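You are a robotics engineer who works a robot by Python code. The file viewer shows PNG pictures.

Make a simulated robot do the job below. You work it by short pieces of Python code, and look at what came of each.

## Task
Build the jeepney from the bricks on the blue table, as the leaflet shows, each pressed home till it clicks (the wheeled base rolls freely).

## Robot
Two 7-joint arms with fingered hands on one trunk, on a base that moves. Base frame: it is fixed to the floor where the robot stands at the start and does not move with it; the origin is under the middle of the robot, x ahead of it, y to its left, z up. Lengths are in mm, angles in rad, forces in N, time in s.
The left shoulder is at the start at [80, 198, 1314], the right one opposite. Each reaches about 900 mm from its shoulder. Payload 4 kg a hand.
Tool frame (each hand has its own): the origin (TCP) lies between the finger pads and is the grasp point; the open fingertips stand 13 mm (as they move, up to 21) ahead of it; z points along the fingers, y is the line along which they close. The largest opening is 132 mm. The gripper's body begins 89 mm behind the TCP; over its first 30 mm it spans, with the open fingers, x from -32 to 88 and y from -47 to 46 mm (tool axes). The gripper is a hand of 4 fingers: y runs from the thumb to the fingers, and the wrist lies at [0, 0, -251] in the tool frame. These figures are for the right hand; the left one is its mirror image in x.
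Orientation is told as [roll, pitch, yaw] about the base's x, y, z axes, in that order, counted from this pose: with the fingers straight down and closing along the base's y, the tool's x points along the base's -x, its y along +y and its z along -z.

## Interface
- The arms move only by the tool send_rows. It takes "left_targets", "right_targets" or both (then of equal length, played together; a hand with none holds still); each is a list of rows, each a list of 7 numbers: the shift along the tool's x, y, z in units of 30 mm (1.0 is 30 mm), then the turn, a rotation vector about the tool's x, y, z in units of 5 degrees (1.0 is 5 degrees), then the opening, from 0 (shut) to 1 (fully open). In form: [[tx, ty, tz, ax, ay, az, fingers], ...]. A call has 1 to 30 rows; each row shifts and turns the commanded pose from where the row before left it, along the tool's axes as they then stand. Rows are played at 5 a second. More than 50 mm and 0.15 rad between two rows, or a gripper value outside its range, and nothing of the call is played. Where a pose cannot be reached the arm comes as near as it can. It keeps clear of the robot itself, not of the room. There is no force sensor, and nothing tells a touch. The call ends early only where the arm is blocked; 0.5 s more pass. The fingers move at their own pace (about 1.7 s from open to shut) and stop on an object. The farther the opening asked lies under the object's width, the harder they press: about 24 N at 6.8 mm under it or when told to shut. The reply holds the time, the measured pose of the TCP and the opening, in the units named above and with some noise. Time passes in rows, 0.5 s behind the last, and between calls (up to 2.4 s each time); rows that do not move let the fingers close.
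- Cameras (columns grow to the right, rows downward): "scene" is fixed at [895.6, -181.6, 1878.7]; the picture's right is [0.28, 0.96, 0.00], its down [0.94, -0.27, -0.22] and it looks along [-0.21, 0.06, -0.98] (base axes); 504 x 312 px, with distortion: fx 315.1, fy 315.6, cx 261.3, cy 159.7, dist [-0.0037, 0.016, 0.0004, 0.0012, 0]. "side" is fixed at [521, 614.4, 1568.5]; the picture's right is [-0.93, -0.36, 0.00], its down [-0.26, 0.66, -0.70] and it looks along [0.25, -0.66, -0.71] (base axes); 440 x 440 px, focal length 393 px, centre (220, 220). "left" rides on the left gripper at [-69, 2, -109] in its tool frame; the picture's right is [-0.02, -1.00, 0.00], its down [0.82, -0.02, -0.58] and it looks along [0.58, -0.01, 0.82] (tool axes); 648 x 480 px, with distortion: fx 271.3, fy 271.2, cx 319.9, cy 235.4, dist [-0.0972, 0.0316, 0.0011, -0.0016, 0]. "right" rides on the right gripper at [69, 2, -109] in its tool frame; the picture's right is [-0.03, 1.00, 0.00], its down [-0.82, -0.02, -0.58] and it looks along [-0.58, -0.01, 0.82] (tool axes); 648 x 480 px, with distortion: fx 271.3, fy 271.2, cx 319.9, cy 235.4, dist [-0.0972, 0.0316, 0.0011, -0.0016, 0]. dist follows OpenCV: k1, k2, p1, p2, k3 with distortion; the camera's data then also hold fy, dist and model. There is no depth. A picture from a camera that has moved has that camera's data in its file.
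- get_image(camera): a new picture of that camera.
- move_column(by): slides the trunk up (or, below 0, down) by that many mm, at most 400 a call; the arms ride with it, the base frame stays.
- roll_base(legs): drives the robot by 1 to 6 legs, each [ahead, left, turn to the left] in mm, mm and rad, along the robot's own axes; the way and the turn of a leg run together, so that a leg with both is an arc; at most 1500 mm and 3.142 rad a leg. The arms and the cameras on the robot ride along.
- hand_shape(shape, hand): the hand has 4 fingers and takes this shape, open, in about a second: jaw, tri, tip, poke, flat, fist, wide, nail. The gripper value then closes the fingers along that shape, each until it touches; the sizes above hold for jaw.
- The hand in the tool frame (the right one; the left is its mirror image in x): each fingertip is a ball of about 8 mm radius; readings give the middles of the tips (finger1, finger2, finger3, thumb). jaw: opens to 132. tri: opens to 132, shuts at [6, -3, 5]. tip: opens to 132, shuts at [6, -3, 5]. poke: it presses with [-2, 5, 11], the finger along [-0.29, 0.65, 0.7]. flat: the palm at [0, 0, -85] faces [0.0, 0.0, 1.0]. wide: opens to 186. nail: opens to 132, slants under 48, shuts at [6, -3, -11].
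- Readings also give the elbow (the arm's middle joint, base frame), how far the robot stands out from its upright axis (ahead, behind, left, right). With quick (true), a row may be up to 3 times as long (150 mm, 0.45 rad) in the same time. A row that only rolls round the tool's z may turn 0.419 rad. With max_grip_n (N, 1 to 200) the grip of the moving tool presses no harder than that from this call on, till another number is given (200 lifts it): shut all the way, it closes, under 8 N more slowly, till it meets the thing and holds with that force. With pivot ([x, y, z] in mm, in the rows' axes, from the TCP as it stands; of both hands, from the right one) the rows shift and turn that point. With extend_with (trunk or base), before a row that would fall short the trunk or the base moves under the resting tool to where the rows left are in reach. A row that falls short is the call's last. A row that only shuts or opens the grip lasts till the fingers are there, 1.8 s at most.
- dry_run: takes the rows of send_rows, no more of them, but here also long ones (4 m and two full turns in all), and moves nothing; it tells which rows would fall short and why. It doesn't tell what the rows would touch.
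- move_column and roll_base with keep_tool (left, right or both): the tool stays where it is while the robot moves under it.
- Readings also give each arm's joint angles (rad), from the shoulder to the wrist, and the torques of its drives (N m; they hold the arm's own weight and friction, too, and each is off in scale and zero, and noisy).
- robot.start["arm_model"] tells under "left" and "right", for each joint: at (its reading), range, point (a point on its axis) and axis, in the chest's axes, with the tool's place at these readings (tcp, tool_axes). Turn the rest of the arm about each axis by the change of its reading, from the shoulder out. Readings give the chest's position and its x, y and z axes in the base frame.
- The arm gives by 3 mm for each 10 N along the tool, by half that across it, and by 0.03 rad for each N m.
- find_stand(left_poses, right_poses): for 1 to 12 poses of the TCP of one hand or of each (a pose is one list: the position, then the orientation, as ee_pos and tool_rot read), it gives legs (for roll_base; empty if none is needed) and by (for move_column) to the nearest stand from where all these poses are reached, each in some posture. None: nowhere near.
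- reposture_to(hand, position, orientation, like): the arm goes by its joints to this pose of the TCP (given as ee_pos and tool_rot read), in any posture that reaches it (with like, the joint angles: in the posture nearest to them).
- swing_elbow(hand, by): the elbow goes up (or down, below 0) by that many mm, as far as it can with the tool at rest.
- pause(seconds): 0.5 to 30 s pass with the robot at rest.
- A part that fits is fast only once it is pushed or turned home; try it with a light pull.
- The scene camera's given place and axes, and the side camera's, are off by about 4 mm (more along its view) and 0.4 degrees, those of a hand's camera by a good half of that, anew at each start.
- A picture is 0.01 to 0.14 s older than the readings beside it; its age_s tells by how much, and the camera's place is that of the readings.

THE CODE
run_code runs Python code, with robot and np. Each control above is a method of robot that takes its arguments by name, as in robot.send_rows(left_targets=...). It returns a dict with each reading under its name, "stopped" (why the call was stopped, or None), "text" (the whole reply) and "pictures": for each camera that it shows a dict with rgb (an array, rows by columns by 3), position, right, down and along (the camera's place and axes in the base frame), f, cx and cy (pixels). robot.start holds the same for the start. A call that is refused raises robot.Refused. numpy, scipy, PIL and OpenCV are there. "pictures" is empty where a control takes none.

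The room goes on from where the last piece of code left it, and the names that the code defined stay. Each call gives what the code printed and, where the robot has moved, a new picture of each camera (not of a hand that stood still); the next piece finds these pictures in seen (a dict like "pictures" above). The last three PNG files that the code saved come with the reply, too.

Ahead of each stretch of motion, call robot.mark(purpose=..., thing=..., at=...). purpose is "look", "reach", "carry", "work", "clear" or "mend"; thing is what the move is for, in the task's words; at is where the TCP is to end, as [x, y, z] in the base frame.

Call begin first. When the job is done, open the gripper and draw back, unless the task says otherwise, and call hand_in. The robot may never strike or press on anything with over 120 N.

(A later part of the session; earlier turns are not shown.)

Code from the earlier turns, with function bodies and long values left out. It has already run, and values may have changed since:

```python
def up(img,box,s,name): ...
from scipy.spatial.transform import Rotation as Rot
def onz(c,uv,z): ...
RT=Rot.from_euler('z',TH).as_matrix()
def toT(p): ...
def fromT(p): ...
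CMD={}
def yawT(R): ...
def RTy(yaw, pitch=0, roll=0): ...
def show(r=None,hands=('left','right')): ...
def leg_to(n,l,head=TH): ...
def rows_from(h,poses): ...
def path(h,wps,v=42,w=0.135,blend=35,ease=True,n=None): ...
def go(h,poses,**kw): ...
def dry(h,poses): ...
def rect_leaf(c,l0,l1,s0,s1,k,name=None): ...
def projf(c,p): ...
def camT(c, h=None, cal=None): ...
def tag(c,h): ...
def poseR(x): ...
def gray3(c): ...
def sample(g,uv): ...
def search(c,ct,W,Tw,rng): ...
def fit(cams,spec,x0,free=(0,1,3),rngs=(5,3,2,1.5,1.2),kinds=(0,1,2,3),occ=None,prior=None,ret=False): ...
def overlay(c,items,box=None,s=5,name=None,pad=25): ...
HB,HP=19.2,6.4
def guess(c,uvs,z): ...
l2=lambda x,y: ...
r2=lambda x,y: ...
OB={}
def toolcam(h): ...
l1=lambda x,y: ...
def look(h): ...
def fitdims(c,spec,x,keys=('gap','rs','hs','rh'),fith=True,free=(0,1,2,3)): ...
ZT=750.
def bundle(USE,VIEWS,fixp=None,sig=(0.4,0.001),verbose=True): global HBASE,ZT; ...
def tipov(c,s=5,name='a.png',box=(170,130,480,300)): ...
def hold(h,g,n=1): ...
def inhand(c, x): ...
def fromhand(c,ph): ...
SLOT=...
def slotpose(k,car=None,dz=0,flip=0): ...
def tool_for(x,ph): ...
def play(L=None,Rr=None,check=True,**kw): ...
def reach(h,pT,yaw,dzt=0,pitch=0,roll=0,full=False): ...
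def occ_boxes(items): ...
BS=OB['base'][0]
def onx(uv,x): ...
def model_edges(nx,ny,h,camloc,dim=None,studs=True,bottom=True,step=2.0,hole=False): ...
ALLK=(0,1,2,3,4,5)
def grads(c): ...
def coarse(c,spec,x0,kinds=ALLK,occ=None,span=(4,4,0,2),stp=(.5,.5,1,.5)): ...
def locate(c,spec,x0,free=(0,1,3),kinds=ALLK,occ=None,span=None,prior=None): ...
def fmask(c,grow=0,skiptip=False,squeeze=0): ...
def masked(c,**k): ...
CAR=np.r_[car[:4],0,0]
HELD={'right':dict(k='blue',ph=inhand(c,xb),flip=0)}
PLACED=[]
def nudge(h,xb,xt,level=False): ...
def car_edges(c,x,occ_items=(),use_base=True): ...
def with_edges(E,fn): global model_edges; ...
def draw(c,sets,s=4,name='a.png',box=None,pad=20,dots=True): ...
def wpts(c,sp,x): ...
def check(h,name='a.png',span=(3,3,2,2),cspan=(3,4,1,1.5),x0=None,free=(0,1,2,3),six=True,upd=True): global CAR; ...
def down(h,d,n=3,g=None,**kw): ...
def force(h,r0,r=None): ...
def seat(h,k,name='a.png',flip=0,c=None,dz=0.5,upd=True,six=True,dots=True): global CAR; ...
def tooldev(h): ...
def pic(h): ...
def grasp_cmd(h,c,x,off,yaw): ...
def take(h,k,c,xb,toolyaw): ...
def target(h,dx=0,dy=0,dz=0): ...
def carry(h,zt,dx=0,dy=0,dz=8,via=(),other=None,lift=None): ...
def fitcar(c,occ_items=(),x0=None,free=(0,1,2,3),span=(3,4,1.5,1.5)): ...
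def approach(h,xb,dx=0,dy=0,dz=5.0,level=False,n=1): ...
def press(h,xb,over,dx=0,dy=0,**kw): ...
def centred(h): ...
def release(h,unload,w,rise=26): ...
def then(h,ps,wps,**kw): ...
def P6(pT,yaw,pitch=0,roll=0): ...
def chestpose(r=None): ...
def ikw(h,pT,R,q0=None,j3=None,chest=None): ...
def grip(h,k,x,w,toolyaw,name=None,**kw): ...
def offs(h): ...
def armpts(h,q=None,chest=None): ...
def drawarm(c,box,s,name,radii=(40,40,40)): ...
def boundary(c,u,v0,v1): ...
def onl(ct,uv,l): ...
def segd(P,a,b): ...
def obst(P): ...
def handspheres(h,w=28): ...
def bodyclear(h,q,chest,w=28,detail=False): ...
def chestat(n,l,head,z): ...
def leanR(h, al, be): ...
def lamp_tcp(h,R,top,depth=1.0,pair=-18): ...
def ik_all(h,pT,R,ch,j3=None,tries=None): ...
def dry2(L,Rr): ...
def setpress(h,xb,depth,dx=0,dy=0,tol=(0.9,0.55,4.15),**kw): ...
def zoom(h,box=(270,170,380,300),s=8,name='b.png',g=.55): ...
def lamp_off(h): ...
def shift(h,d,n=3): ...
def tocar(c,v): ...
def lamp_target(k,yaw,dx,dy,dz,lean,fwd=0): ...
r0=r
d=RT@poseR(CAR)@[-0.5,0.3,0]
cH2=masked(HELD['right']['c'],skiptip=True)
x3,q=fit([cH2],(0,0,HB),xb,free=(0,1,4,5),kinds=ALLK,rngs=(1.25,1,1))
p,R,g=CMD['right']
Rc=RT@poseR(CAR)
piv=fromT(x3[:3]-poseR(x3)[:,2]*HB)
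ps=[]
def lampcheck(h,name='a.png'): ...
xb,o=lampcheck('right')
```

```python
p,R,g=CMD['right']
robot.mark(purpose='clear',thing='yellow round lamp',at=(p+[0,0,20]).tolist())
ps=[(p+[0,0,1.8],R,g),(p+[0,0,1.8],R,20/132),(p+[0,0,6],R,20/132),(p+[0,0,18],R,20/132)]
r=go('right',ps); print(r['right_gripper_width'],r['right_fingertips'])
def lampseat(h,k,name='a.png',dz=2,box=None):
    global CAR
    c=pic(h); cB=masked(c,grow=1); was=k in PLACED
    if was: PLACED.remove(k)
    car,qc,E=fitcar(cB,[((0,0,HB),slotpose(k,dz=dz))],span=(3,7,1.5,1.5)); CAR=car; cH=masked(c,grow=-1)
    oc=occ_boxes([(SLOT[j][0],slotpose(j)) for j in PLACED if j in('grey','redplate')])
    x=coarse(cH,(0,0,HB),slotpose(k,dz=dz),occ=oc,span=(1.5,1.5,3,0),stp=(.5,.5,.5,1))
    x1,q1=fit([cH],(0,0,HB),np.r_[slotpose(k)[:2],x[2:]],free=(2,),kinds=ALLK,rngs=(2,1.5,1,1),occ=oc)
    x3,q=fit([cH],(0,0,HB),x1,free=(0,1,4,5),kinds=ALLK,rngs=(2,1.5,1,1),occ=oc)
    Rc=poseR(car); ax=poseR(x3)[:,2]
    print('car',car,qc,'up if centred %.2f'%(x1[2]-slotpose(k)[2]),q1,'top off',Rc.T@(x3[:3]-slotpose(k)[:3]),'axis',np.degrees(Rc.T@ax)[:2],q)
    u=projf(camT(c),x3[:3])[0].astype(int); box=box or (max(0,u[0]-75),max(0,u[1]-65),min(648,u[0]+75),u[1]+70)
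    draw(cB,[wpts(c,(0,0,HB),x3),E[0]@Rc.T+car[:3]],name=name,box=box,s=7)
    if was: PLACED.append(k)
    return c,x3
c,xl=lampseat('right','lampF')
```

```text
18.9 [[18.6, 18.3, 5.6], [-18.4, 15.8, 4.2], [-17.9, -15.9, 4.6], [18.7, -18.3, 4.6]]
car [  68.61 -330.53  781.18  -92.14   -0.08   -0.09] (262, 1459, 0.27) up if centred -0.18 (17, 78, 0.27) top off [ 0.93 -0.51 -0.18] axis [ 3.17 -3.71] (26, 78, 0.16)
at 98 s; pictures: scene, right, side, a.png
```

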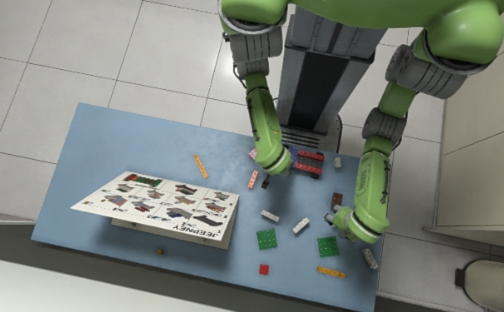

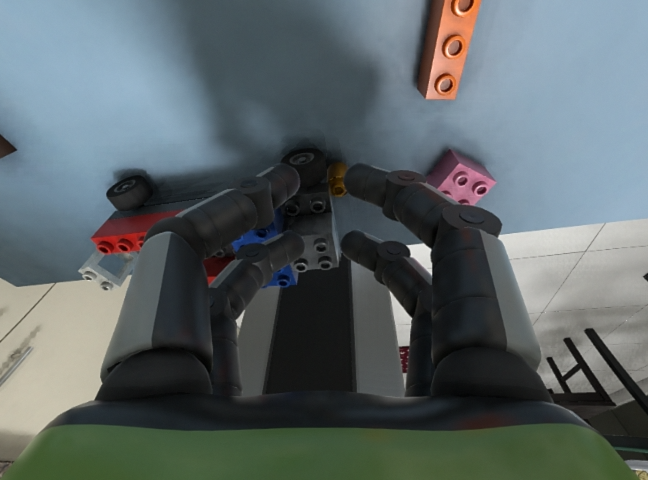

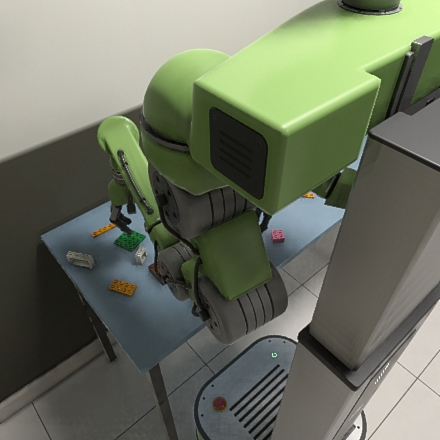

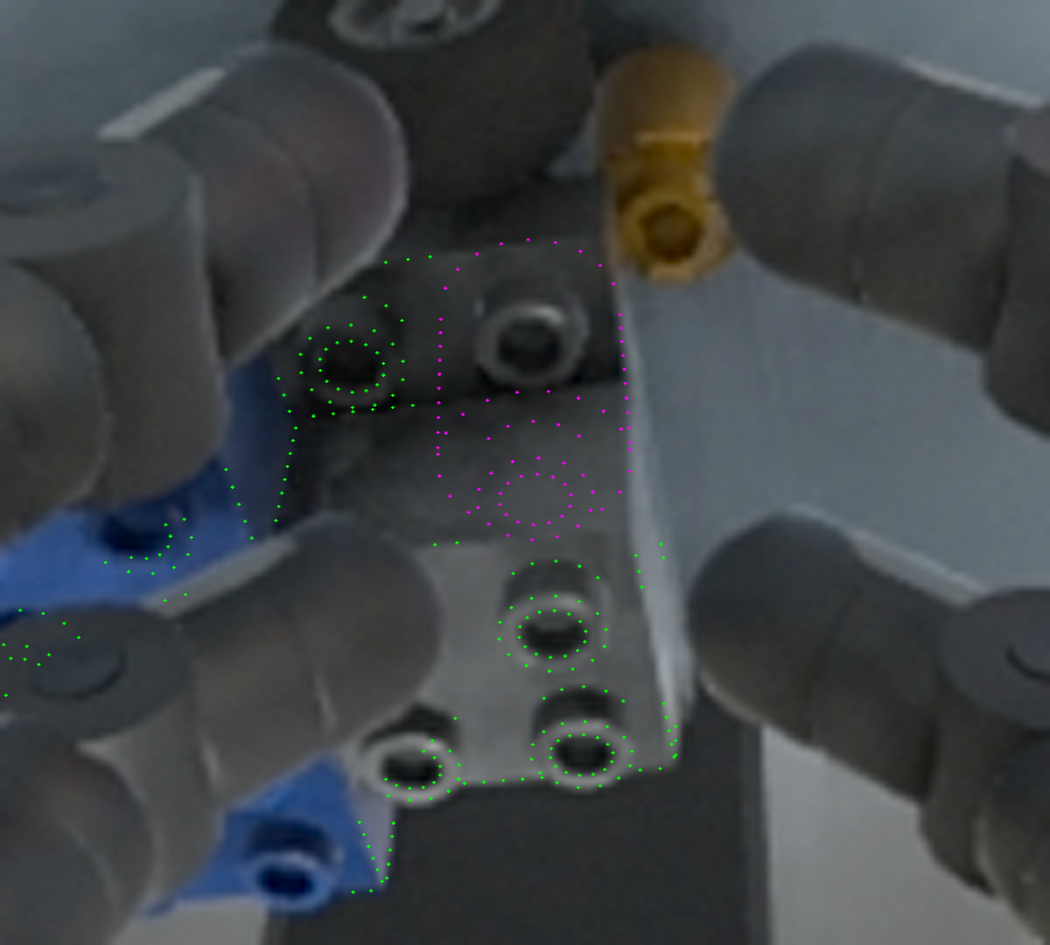

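```python
ct=camT(c); x0=np.r_[onz(ct,[(339.3,180.3)],ZT+HB+4.2)[0][:2],ZT+HB,0,0,0]
u=projf(ct,x0[:3]); cm=masked(c,grow=-0.5)
x,q=locate(cm,(0,0,HB),x0,free=(0,1),span=(3,3,0,0),occ=occ_boxes([(BS,CAR)])); print(x0,x,q,poseR(CAR).T@(x[:3]-CAR[:3]))
draw(cm,[wpts(c,(0,0,HB),x)],s=12,pad=25)
Ss=robot.get_image(camera='scene')['pictures']['scene']; up(Ss['rgb'],(235,130,335,200),10,'b.png')
xo,q=locate(masked(c),*OB['pink'],free=(0,1,2,3)); print(xo,q); xo,q=locate(masked(c),*OB['orange'],free=(0,1,2,3)); print(xo,q)
```

```text
[  97.32 -418.2   768.03    0.      0.      0.  ] [  97.83 -417.32  768.03    0.      0.      0.  ] (30, 82, 0.39) [ 85.62  32.47 -13.25]
[  74.63 -494.71  769.16  -34.7     0.      0.  ] (140, 252, 0.14)
[ 166.69 -482.4   767.92   -9.62    0.      0.  ] (155, 264, 0.16)
at 98 s; pictures: a.png, b.png
```

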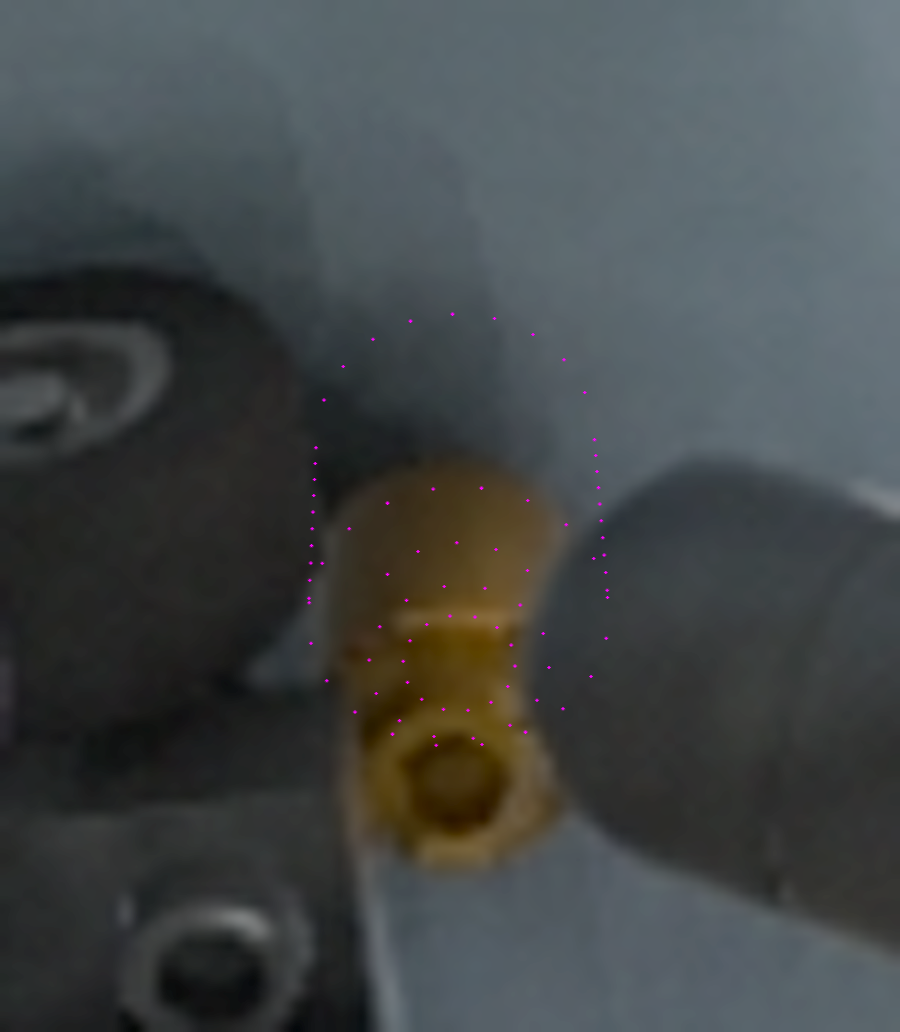

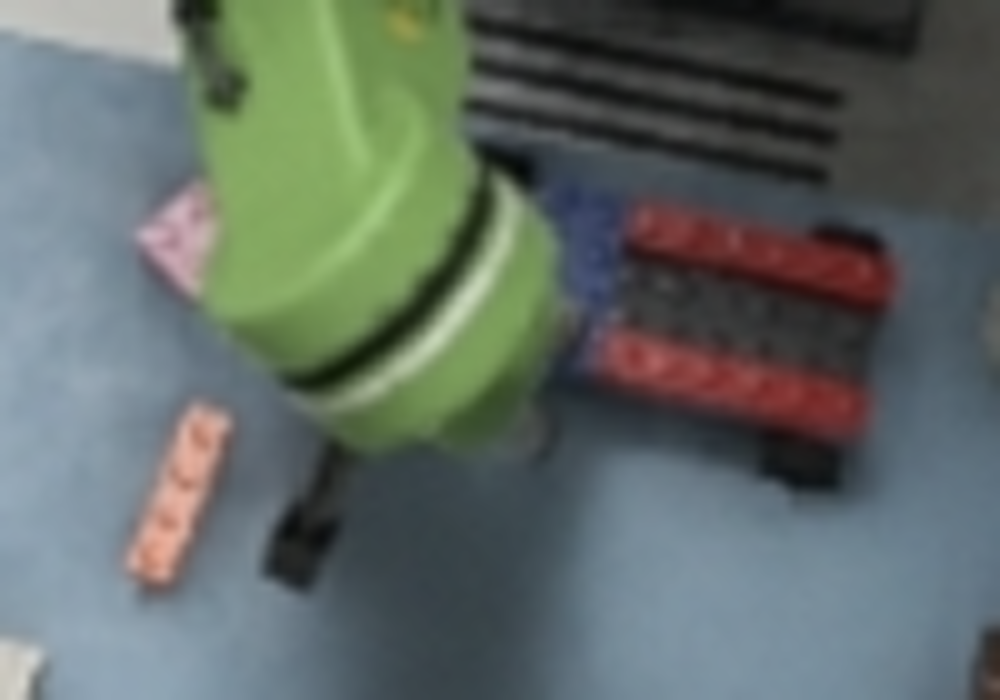

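```python
u=projf(ct,x[:3]+[0,0,4.2])[0]+[-.25,9.6]; x0=np.r_[onz(ct,[u],ZT+HB+4.2)[0][:2],ZT+HB,0,0,0]
x,q=fit([cm],(0,0,HB),x0,free=(0,1),kinds=ALLK,rngs=(1.5,1,1),occ=occ_boxes([(BS,CAR)])); print(x0,x,q,poseR(CAR).T@(x[:3]-CAR[:3]))
x4,q=fit([cm],(0,0,HB),x,free=(0,1,4,5),kinds=ALLK,rngs=(2,1.5,1,1),occ=occ_boxes([(BS,CAR)])); print(x4,q)
draw(cm,[wpts(c,(0,0,HB),x)],s=12,pad=25)
```

```text
[  90.86 -416.02  768.03    0.      0.      0.  ] [  90.68 -415.85  768.03    0.      0.      0.  ] (34, 80, 0.31) [ 84.42  25.27 -13.25]
[  90.3  -415.72  768.03    0.      1.74    4.69] (43, 82, 0.24)
at 98 s; pictures: a.png
```

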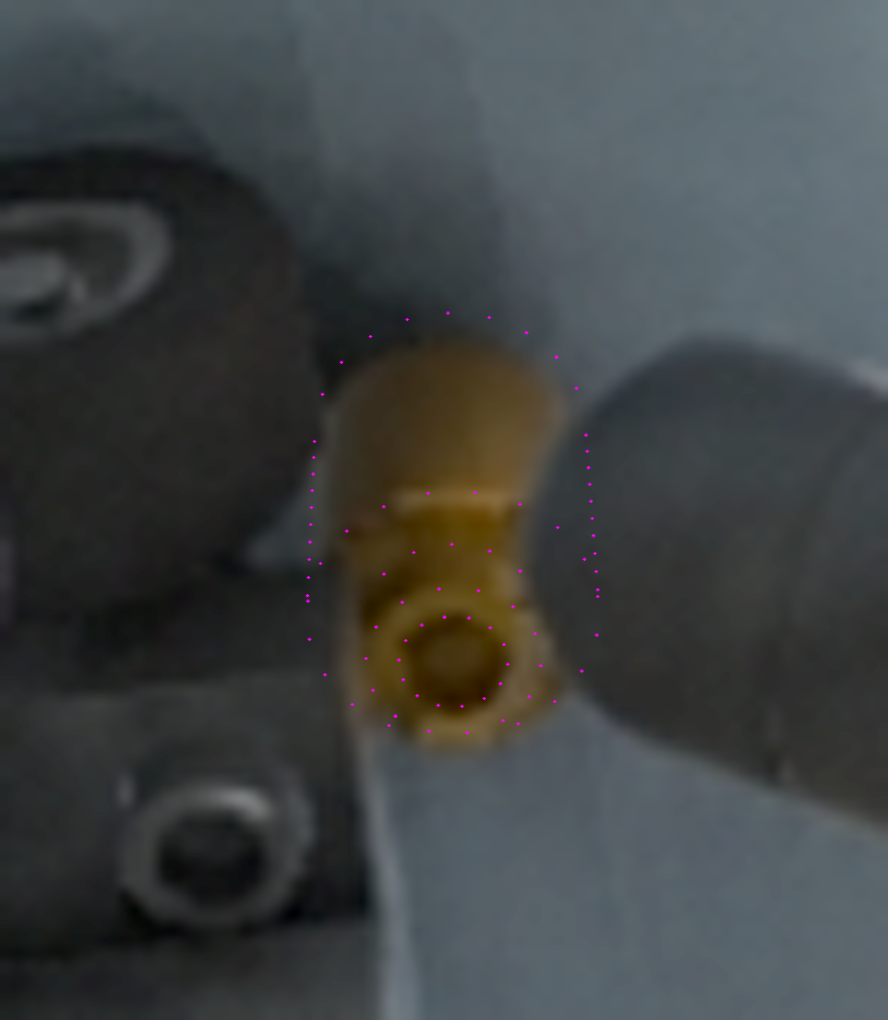

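```python
OB['lamp1'][1]=x
robot.mark(purpose='mend',thing='yellow round lamp',at=fromT([90,-436,772]).tolist())
ps=path('right',[(fromT([89,-445,818]),RTy(88),30/132)],w=0.14)
r=go('right',ps); show(hands=['right'])
c=look('right'); CAR,qc,E=fitcar(c,span=(3,7,1.5,1.5)); print(CAR,qc)
cm=masked(c,grow=-0.5); x,q=locate(cm,(0,0,HB),np.r_[x[:2],CAR[2]-32+HB,0,0,0],free=(0,1),span=(4,4,0,0)); print(x,q,poseR(CAR).T@(x[:3]-CAR[:3]))
x4,q=fit([cm],(0,0,HB),x,free=(0,1,4,5),kinds=ALLK,rngs=(2,1.5,1,1)); print(x4,q)
draw(cm,[wpts(c,(0,0,HB),x)],s=10,pad=40)
```

```text
t 101.2 stopped None
right T [  87.  -447.6  820.7] rpyT [-0.11  0.06 87.95] w 28.2 dev [-2.  -2.6  2.7] [-0.06 -0.11 -0.05] q [-0.421, -1.009, 0.962, 1.981, 2.149, 2.508, -0.539]
[  71.56 -330.24  780.64  -92.28    0.1    -0.05] (1340, 1687, 0.33)
[  93.67 -415.95  767.84    0.      0.      0.  ] (76, 82, 0.2) [ 84.74  25.49 -12.92]
[  93.67 -415.99  767.84    0.      0.76   -0.01] (76, 82, 0.18)
at 101 s; pictures: scene, right, side, a.png
```

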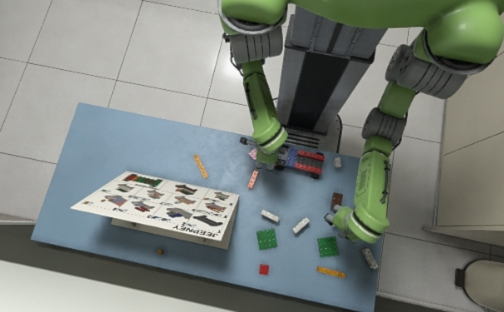

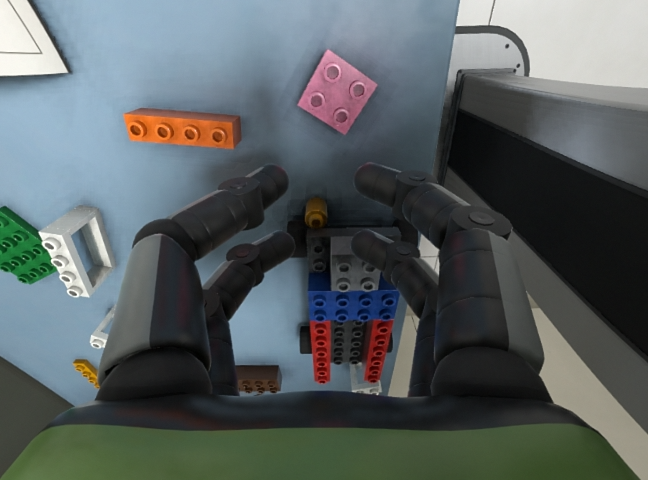

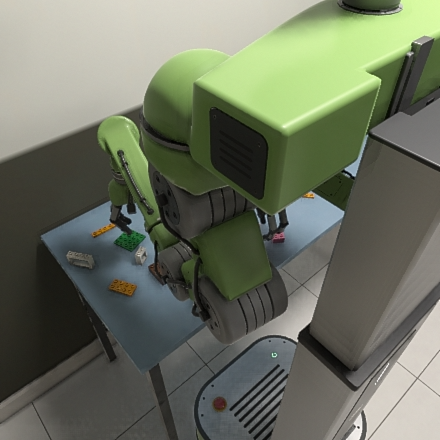

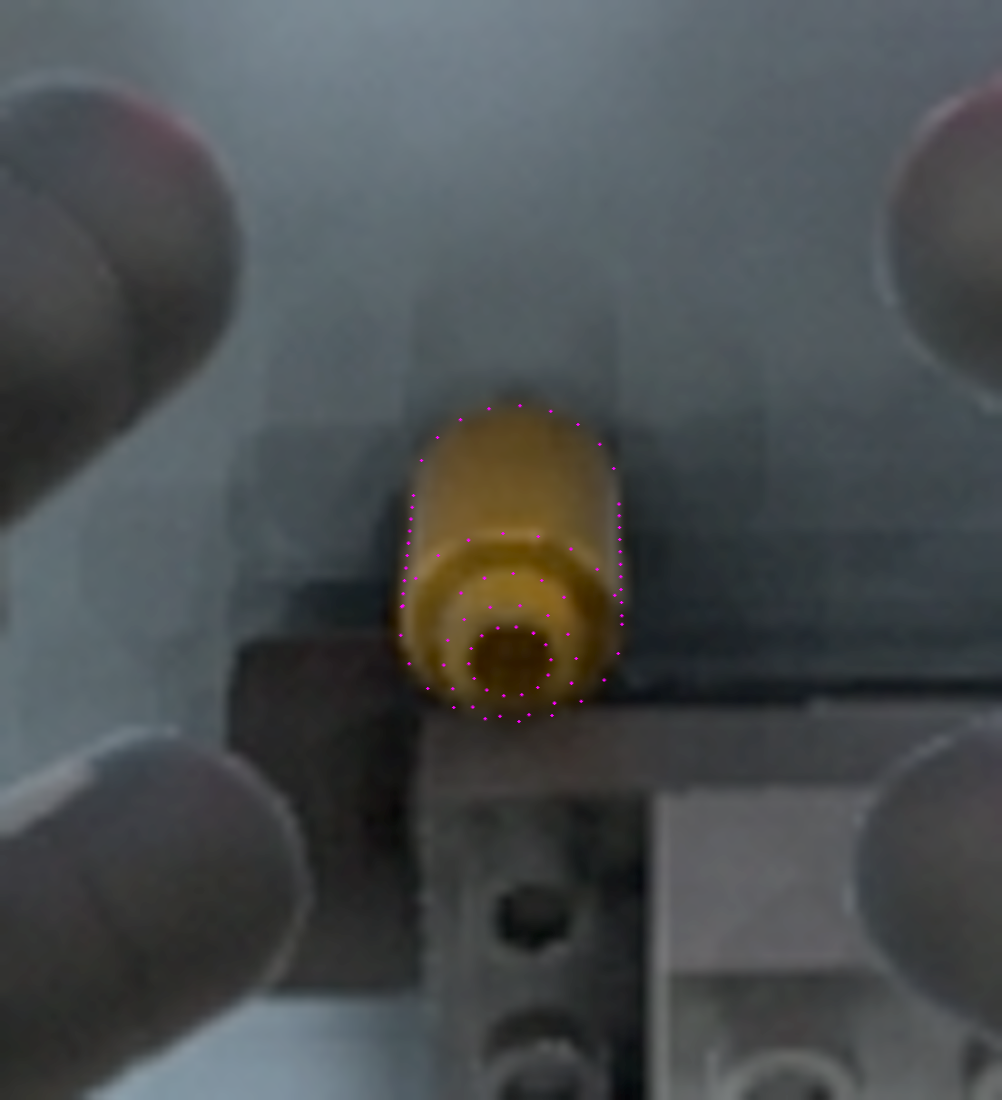

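```python
def lampgrasp(h,c,x,off,depth):
    s=1 if h=='right' else -1
    want=x[:3]-[0,0,depth]-c['Rt']@[s*off,0.35 if h=='right' else 0,5]; return CMD[h][0]+RT@(want-c['tcp'])
R=CMD['right'][1]; p=lampgrasp('right',c,x,-20.3,1.5); back=R@[6,0,0]
ps=path('right',[(p+back+[0,0,25],R,None),(p+back+[0,0,1],R,26/132)],v=18,blend=10)
ps+=[(p+back*s,R,26/132) for s in (.7,.4,.15,0)]
r=go('right',ps); show(hands=['right'])
def lamplook(h,x,zoff=-32):
    global CAR
    c=look(h); CAR,qc,E=fitcar(c,span=(3,7,1.5,1.5)); print('car',CAR,qc)
    cm=masked(c,skiptip=True); x,q=locate(cm,(0,0,HB),np.r_[x[:2],CAR[2]+zoff+HB,0,0,0],free=(0,1),span=(4,4,0,0)); print(x,q,'in car',poseR(CAR).T@(x[:3]-CAR[:3]),'in hand',inhand(c,x)[0],c['tips'])
    draw(cm,[wpts(c,(0,0,HB),x)],s=10,pad=35); return c,x
c,x=lamplook('right',x)
```

```text
t 103.2 stopped None
right T [  92.4 -435.1  770.7] rpyT [-0.11  0.06 87.95] w 25.7 dev [-1.7 -1.   0.6] [-0.06 -0.11 -0.05] q [-0.463, -0.869, 0.764, 1.944, 2.279, 2.33, -0.368]
car [  70.23 -326.66  780.82  -92.21   -0.03   -0.03] (501, 1589, 0.27)
[  92.22 -416.34  768.02    0.      0.      0.  ] (71, 79, 0.28) in car [ 88.75  25.45 -12.83] in hand [-19.64   1.22   2.76] [[17.9, 21.1, 4.9], [-17.8, 21.4, 5.0], [-17.7, -20.3, 5.7], [18.3, -21.6, 5.9]]
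at 103 s; pictures: scene, right, side, a.png
```

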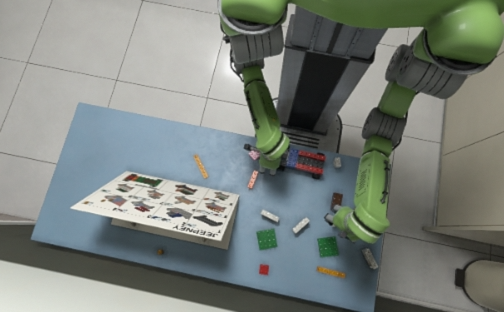

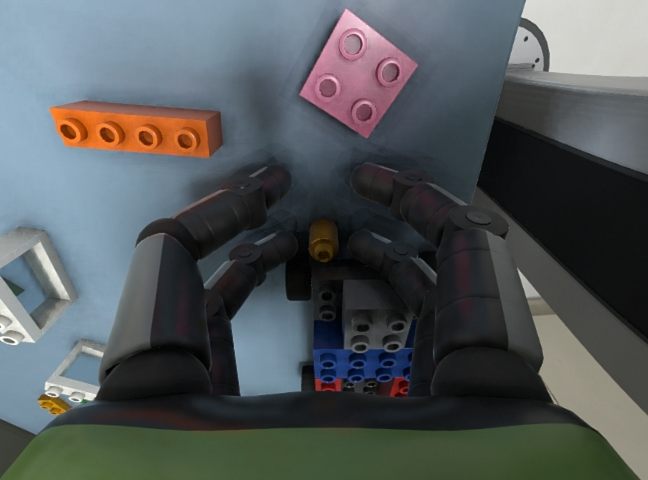

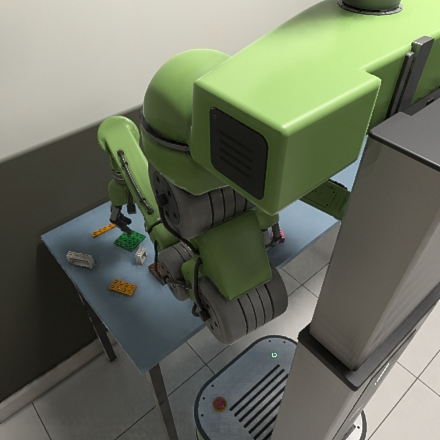

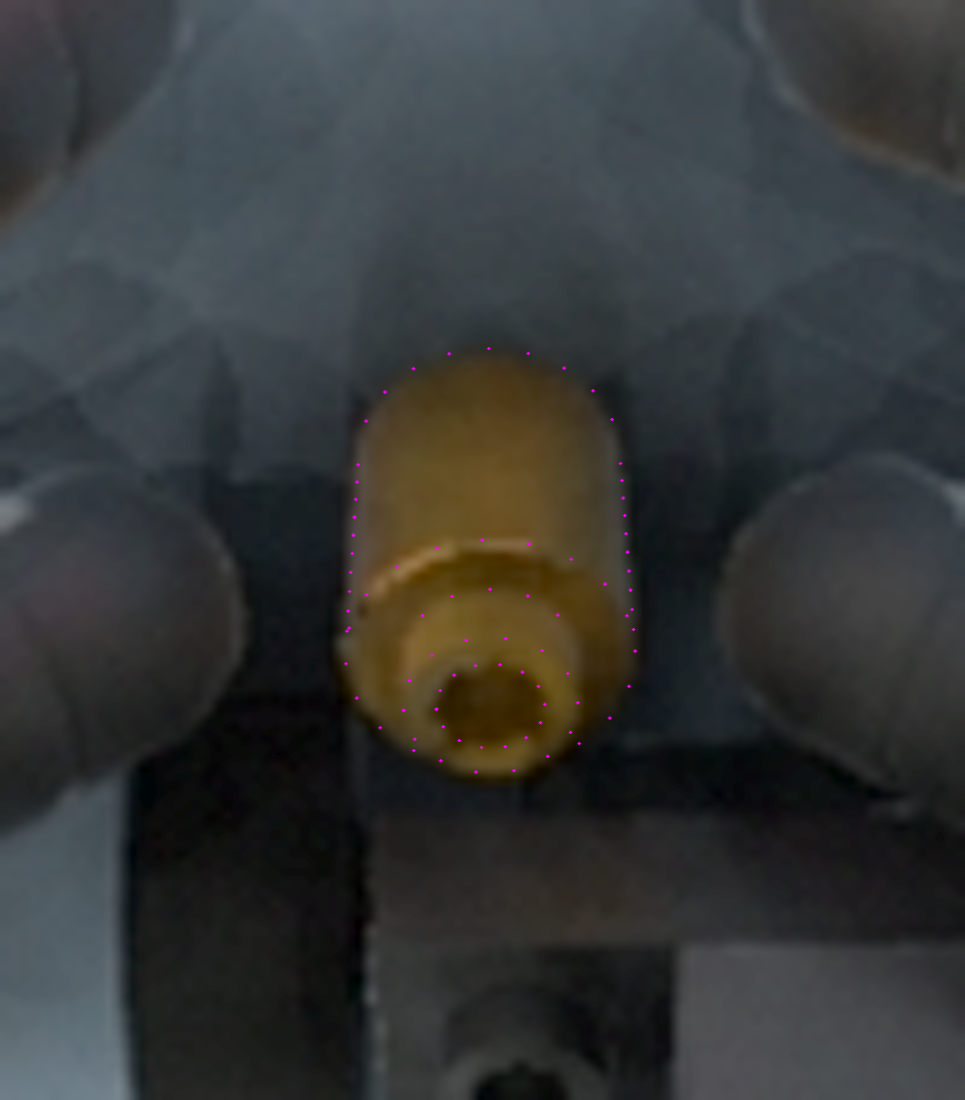

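```python
p,R,g=CMD['right']; p=p+[0,0,1.0]+R@[0,0.3,0]
r=go('right',[(p,R,22/132),(p,R,22/132),(p,R,9/132)]); print(r['right_gripper_width'])
c,x=lamplook('right',x); cg=c; xg=x
x3,q=fit([masked(c,skiptip=True)],(0,0,HB),x,free=(0,1,4,5),kinds=ALLK,rngs=(1.5,1.25,1,1)); print(x3,q)
```

```text
11.4
car [  70.74 -325.76  781.02  -92.31    0.03   -0.17] (492, 1598, 0.33)
[  92.42 -414.47  768.22    0.      0.      0.  ] (65, 79, 0.22) in car [ 87.73  25.22 -13.07] in hand [-20.66   1.1    4.42] [[17.8, 3.6, 0.5], [-17.7, 12.6, 4.8], [-18.1, -13.0, 4.7], [18.0, -8.3, 2.9]]
[  92.44 -414.48  768.22    0.      0.23    0.24] (66, 79, 0.25)
at 105 s; pictures: scene, right, side, a.png
```

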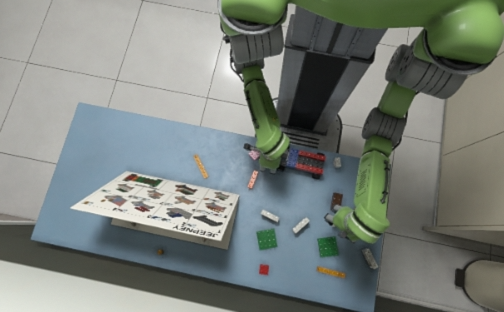

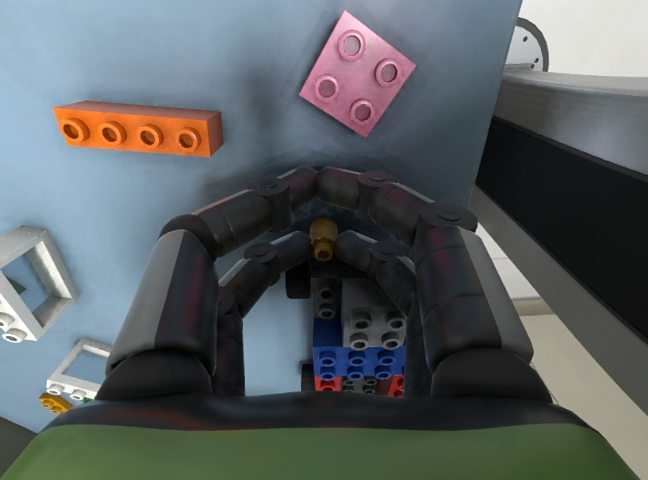

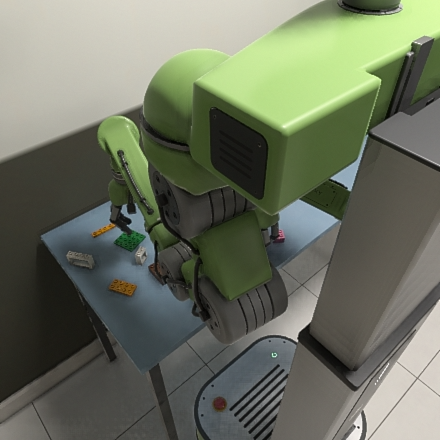

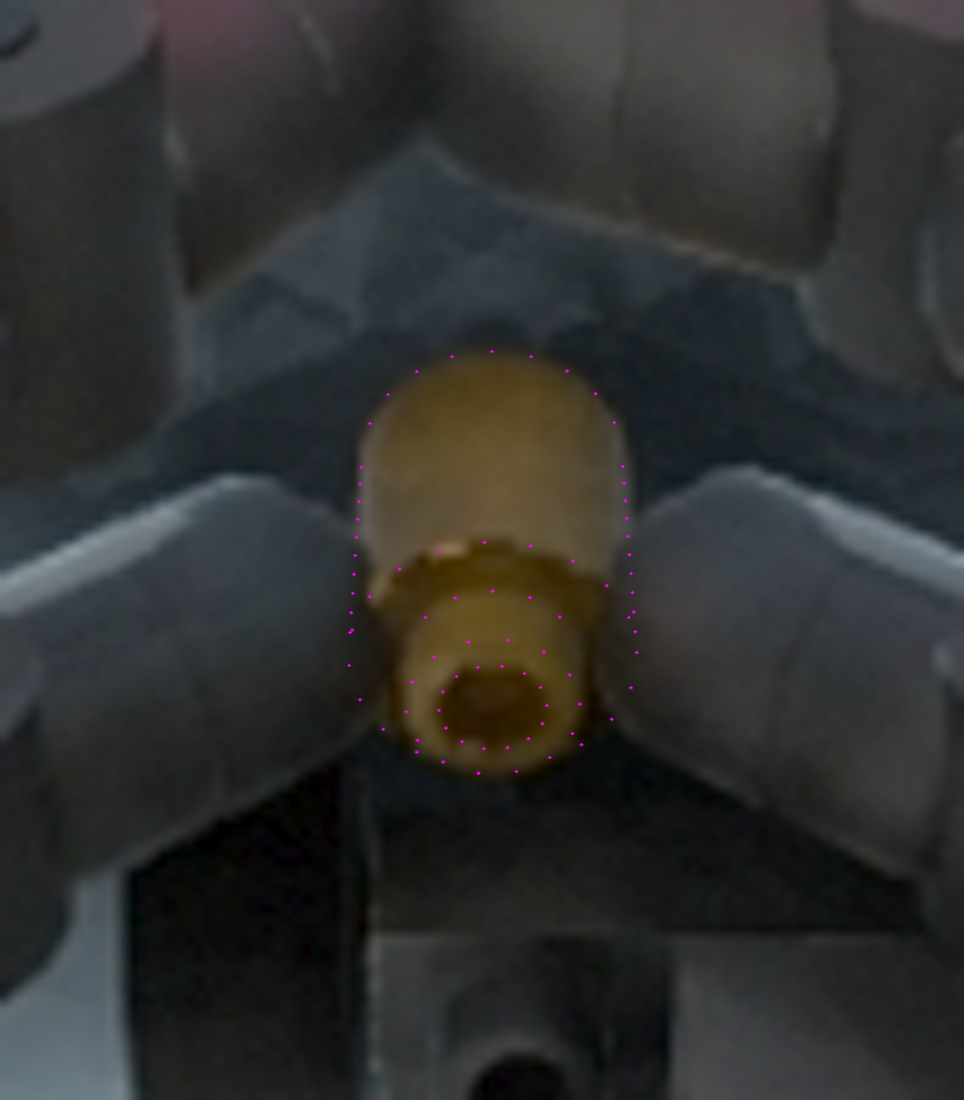

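```python
HELD['right']=dict(k='lampF',ph=inhand(cg,xg),flip=0)
p,R,g=CMD['right']
r=go('right',[(p+R@[2,0,0]+[0,0,1.5],R,g),(p+R@[3,0,0]+[0,0,4],R,g),(p+R@[3,0,0]+[0,0,6],R,g)]); print(r['right_gripper_width'],r['right_fingertips'])
def handonly(h,name='a.png'):
    c=pic(h); cm=masked(c,skiptip=True); x0=fromhand(c,HELD[h]['ph'])
    x,q=locate(cm,(0,0,HB),x0,free=(0,1),span=(3,3,0,0),kinds=(1,2,3,4,5)); x3,q=fit([cm],(0,0,HB),x,free=(0,1,4,5),kinds=(1,2,3,4,5),rngs=(1.5,1.25,1,1)); print(x3,q,'in hand',inhand(c,x3)[0])
    draw(cm,[wpts(c,(0,0,HB),x3)],s=10,box=(275,185,370,295),name=name); return c,x3
c,x3=handonly('right')
```

```text
11.9 [[17.8, 3.6, 0.5], [-17.8, 13.6, 3.5], [-18.1, -13.0, 4.7], [18.7, -7.1, 3.6]]
[  91.27 -418.32  774.56    0.03    0.14   -0.17] (54, 62, 0.23) in hand [-20.57   1.08   4.42]
at 106 s; pictures: scene, right, side, a.png
```

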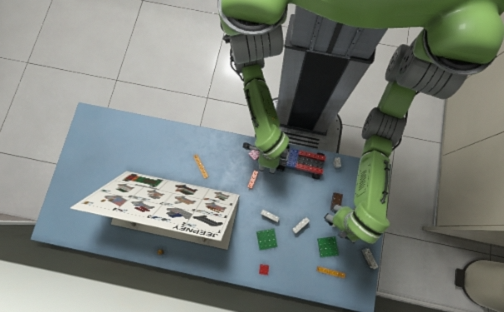

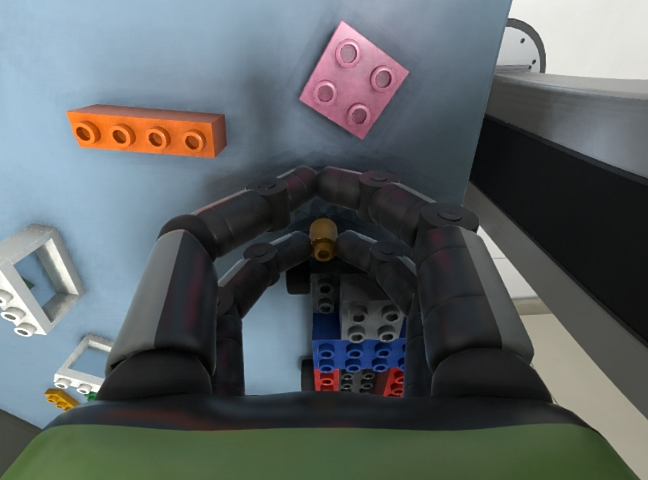

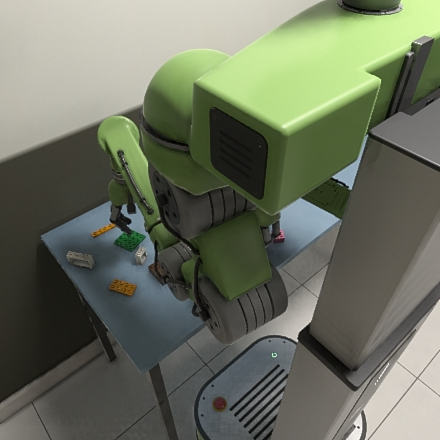

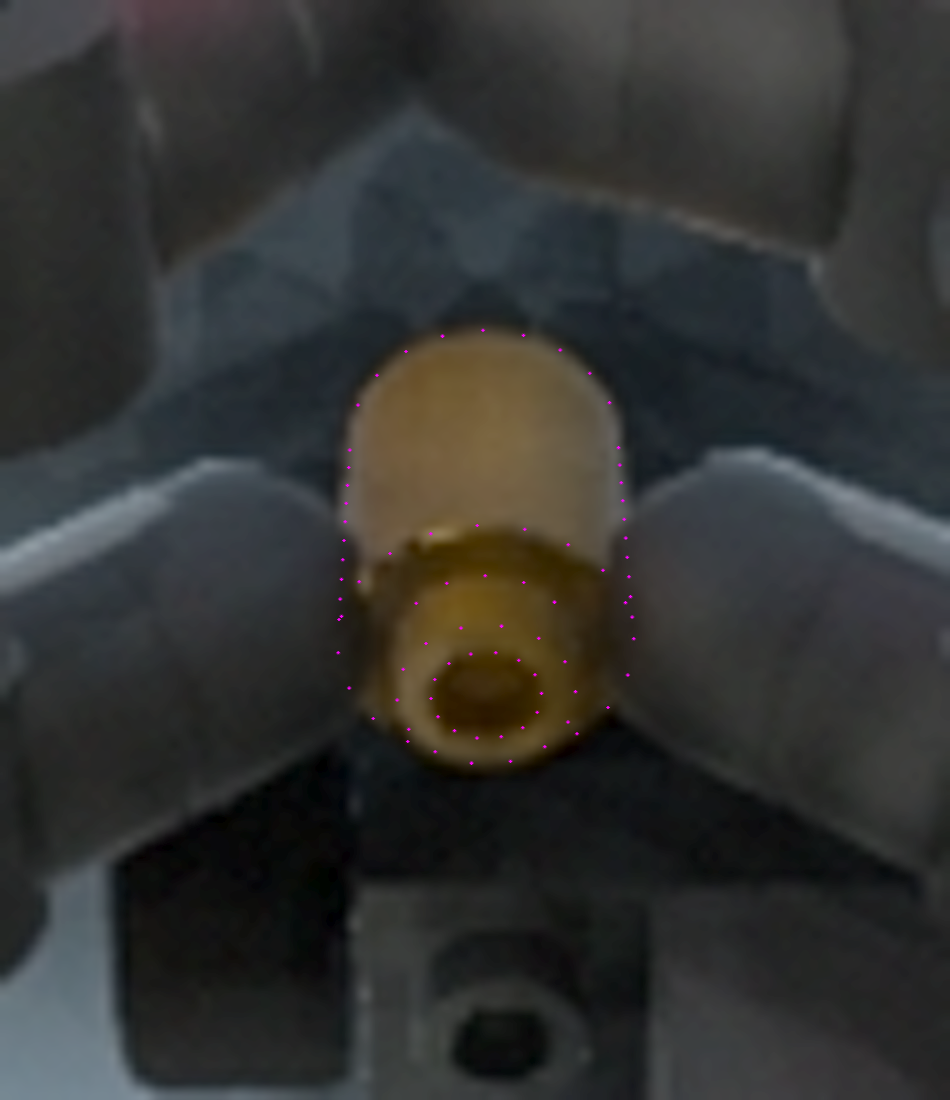

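```python
ph=HELD['right']['ph']; ty=yawT(RT@cg['Rt'])[2]
HELD['right']['flip']=(xg[3]+(CAR[3]+250-ty))-CAR[3]
DEVl=np.array([0.5,-2.0,0.5])
p1,R=tool_for(target('right',dx=12,dy=8,dz=15),ph); p2,_=tool_for(target('right',dx=3,dy=4,dz=8.5),ph); print(toT(p2),yawT(R))
a,Ra,g=CMD['right']
ps=path('right',[(a+Ra@[3,0,0]+[0,0,30],None,None),(p1-RT@DEVl,R,None)],w=0.13,v=30,blend=15)
ps=then('right',ps,[(p2-RT@DEVl,R,None)],v=6)
robot.mark(purpose='carry',thing='yellow round lamp',at=p2.tolist())
r=go('right',ps); show(hands=['right']); r0=r
def lampcheck(h,name='a.png',tilt=False):
    global CAR
    H=HELD[h]; c=pic(h); cm=masked(c,skiptip=True); cB=masked(c,grow=1.0,squeeze=1); x0=fromhand(c,H['ph'])
    x,q=locate(cm,(0,0,HB),x0,free=(0,1),span=(2,2,0,0),kinds=(1,2,3,4,5)); x3,q3=fit([cm],(0,0,HB),x,free=(0,1,4,5),kinds=(1,2,3,4,5),rngs=(1.5,1.25,1,1))
    xb=x3 if tilt else x
    CAR,qc,E=fitcar(cB,[((0,0,HB),xb)],span=(4,5,1.5,1.5)); H['xb']=xb; H['c']=c
    print('in hand',inhand(c,xb)[0],q,'fitted tilt change',x3[4:]-x[4:],'car',CAR,qc); o=lamp_off(h)
    draw(cB,[wpts(c,(0,0,HB),xb),E[0]@poseR(CAR).T+CAR[:3]],name=name,box=(240,175,400,325),s=7); return xb,o
xb,o=lampcheck('right')
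```

```text
[ 115.21 -408.57  813.4 ] [ -0.03   0.07 157.69]
t 109.8 stopped None
right T [ 113.  -408.3  814.7] rpyT [  0.     0.34 157.96] w 11.2 dev [-1.7 -1.7  1.8] [-0.13 -0.25  0.27] q [-0.539, -1.012, 1.189, 1.705, 2.227, 2.398, -1.56]
in hand [-20.54   1.02   4.42] (56, 62, 0.17) fitted tilt change [-0.27 -0.02] car [  70.26 -327.24  781.85  -92.5     0.1    -0.03] (319, 1513, 0.25)
bottom off [-0.17  2.76  9.42] axis [-0.18 -0.2 ]
at 110 s; pictures: scene, right, side, a.png
```

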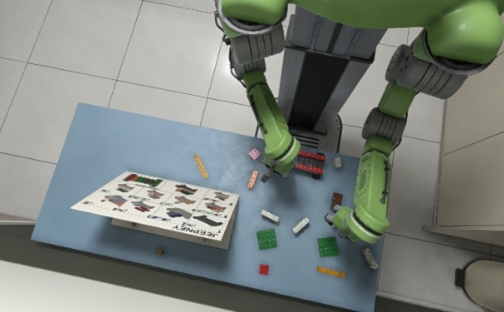

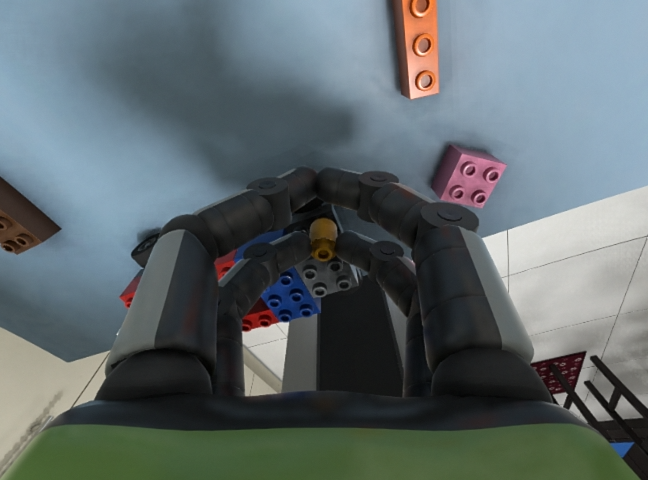

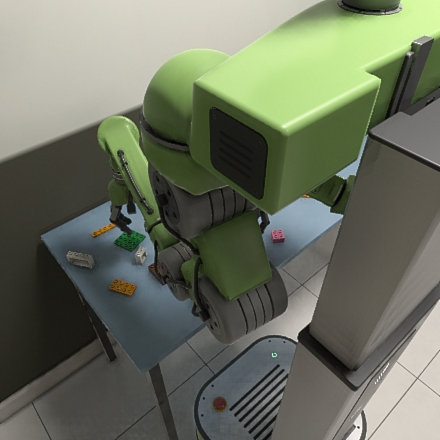

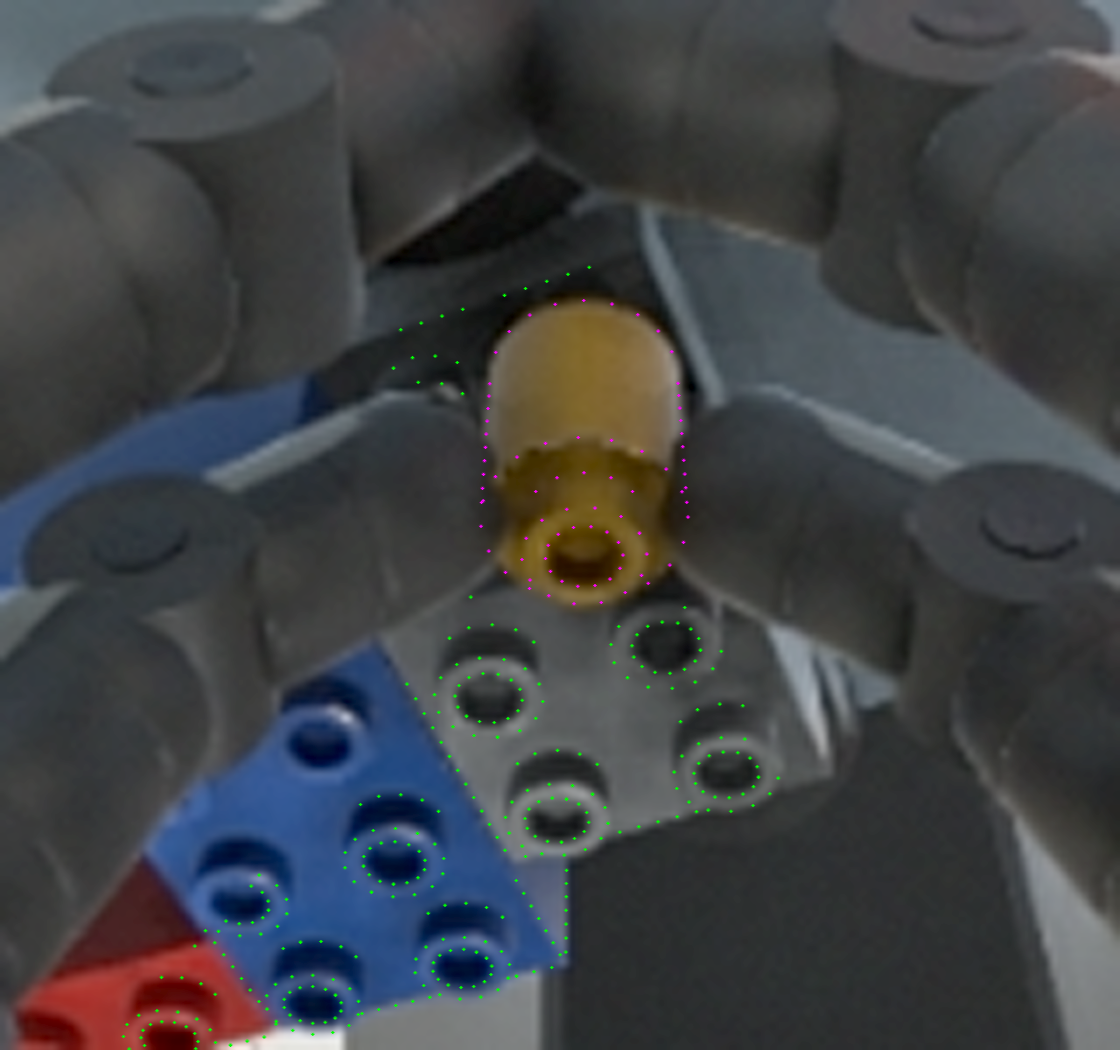

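```python
r=shift('right',[-o[0],-(o[1]-0.4),-(o[2]-6.0)]); r0=r
xb,o=lampcheck('right')
```

```text
in hand [-20.44   1.07   4.42] (52, 62, 0.18) fitted tilt change [-0.01  0.08] car [  70.35 -328.67  780.12  -92.54    0.09    0.02] (311, 1514, 0.25)
bottom off [0.34 1.08 6.4 ] axis [-0.25 -0.22]
at 111 s; pictures: scene, right, side, a.png
```

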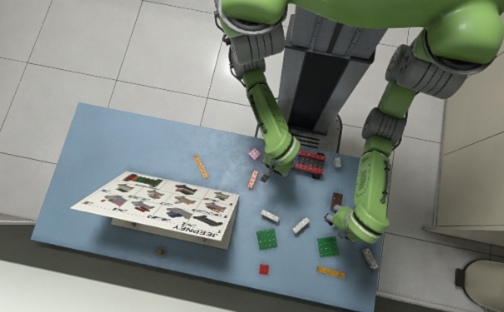

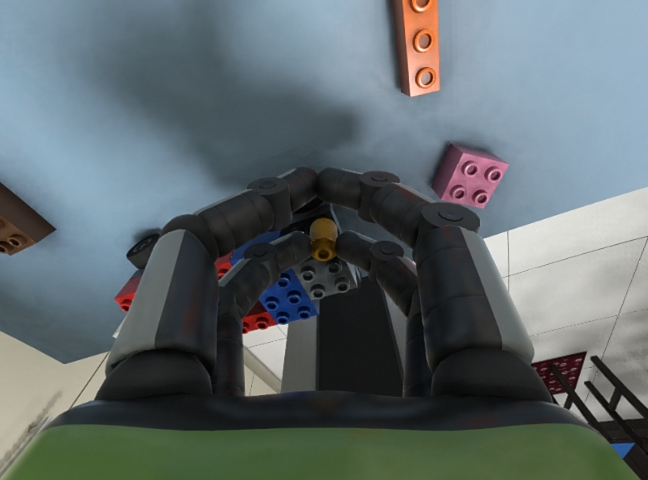

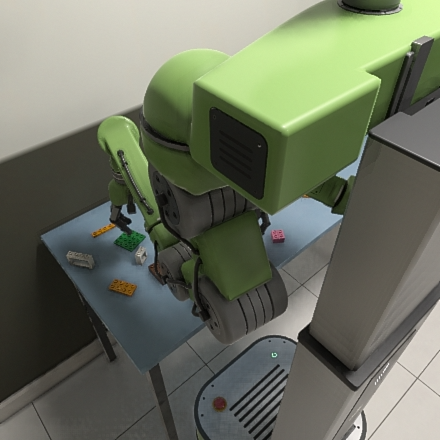

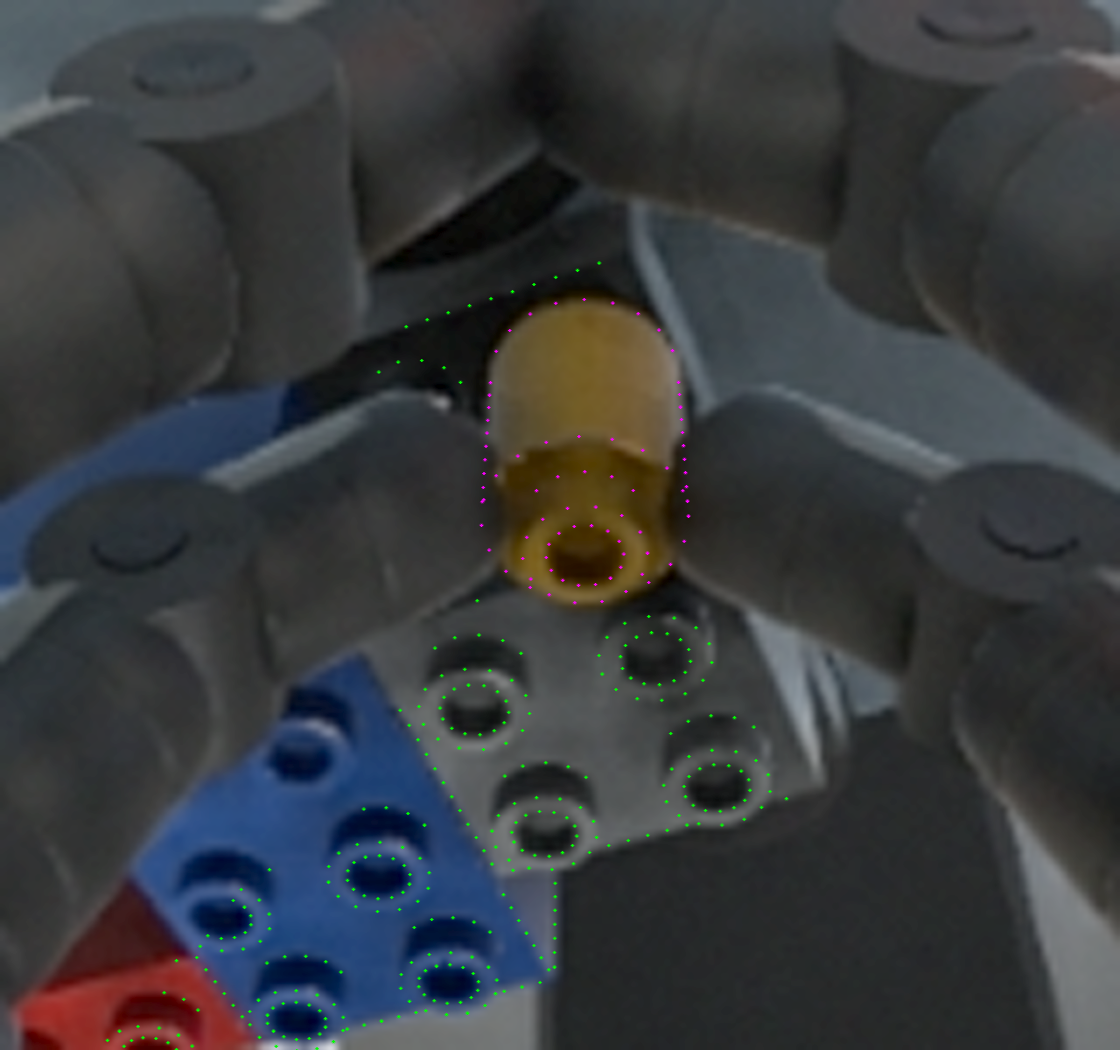

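```python
r=shift('right',[-o[0],-(o[1]-0.1),-(o[2]-5.2)],n=2)
xb,o=lampcheck('right')
```

```text
in hand [-20.31   1.08   4.42] (53, 62, 0.16) fitted tilt change [0.12 0.23] car [  69.47 -328.02  780.47  -92.52    0.06    0.03] (326, 1501, 0.27)
bottom off [-0.22  0.47  4.59] axis [-0.19 -0.2 ]
at 112 s; pictures: scene, side, a.png
```

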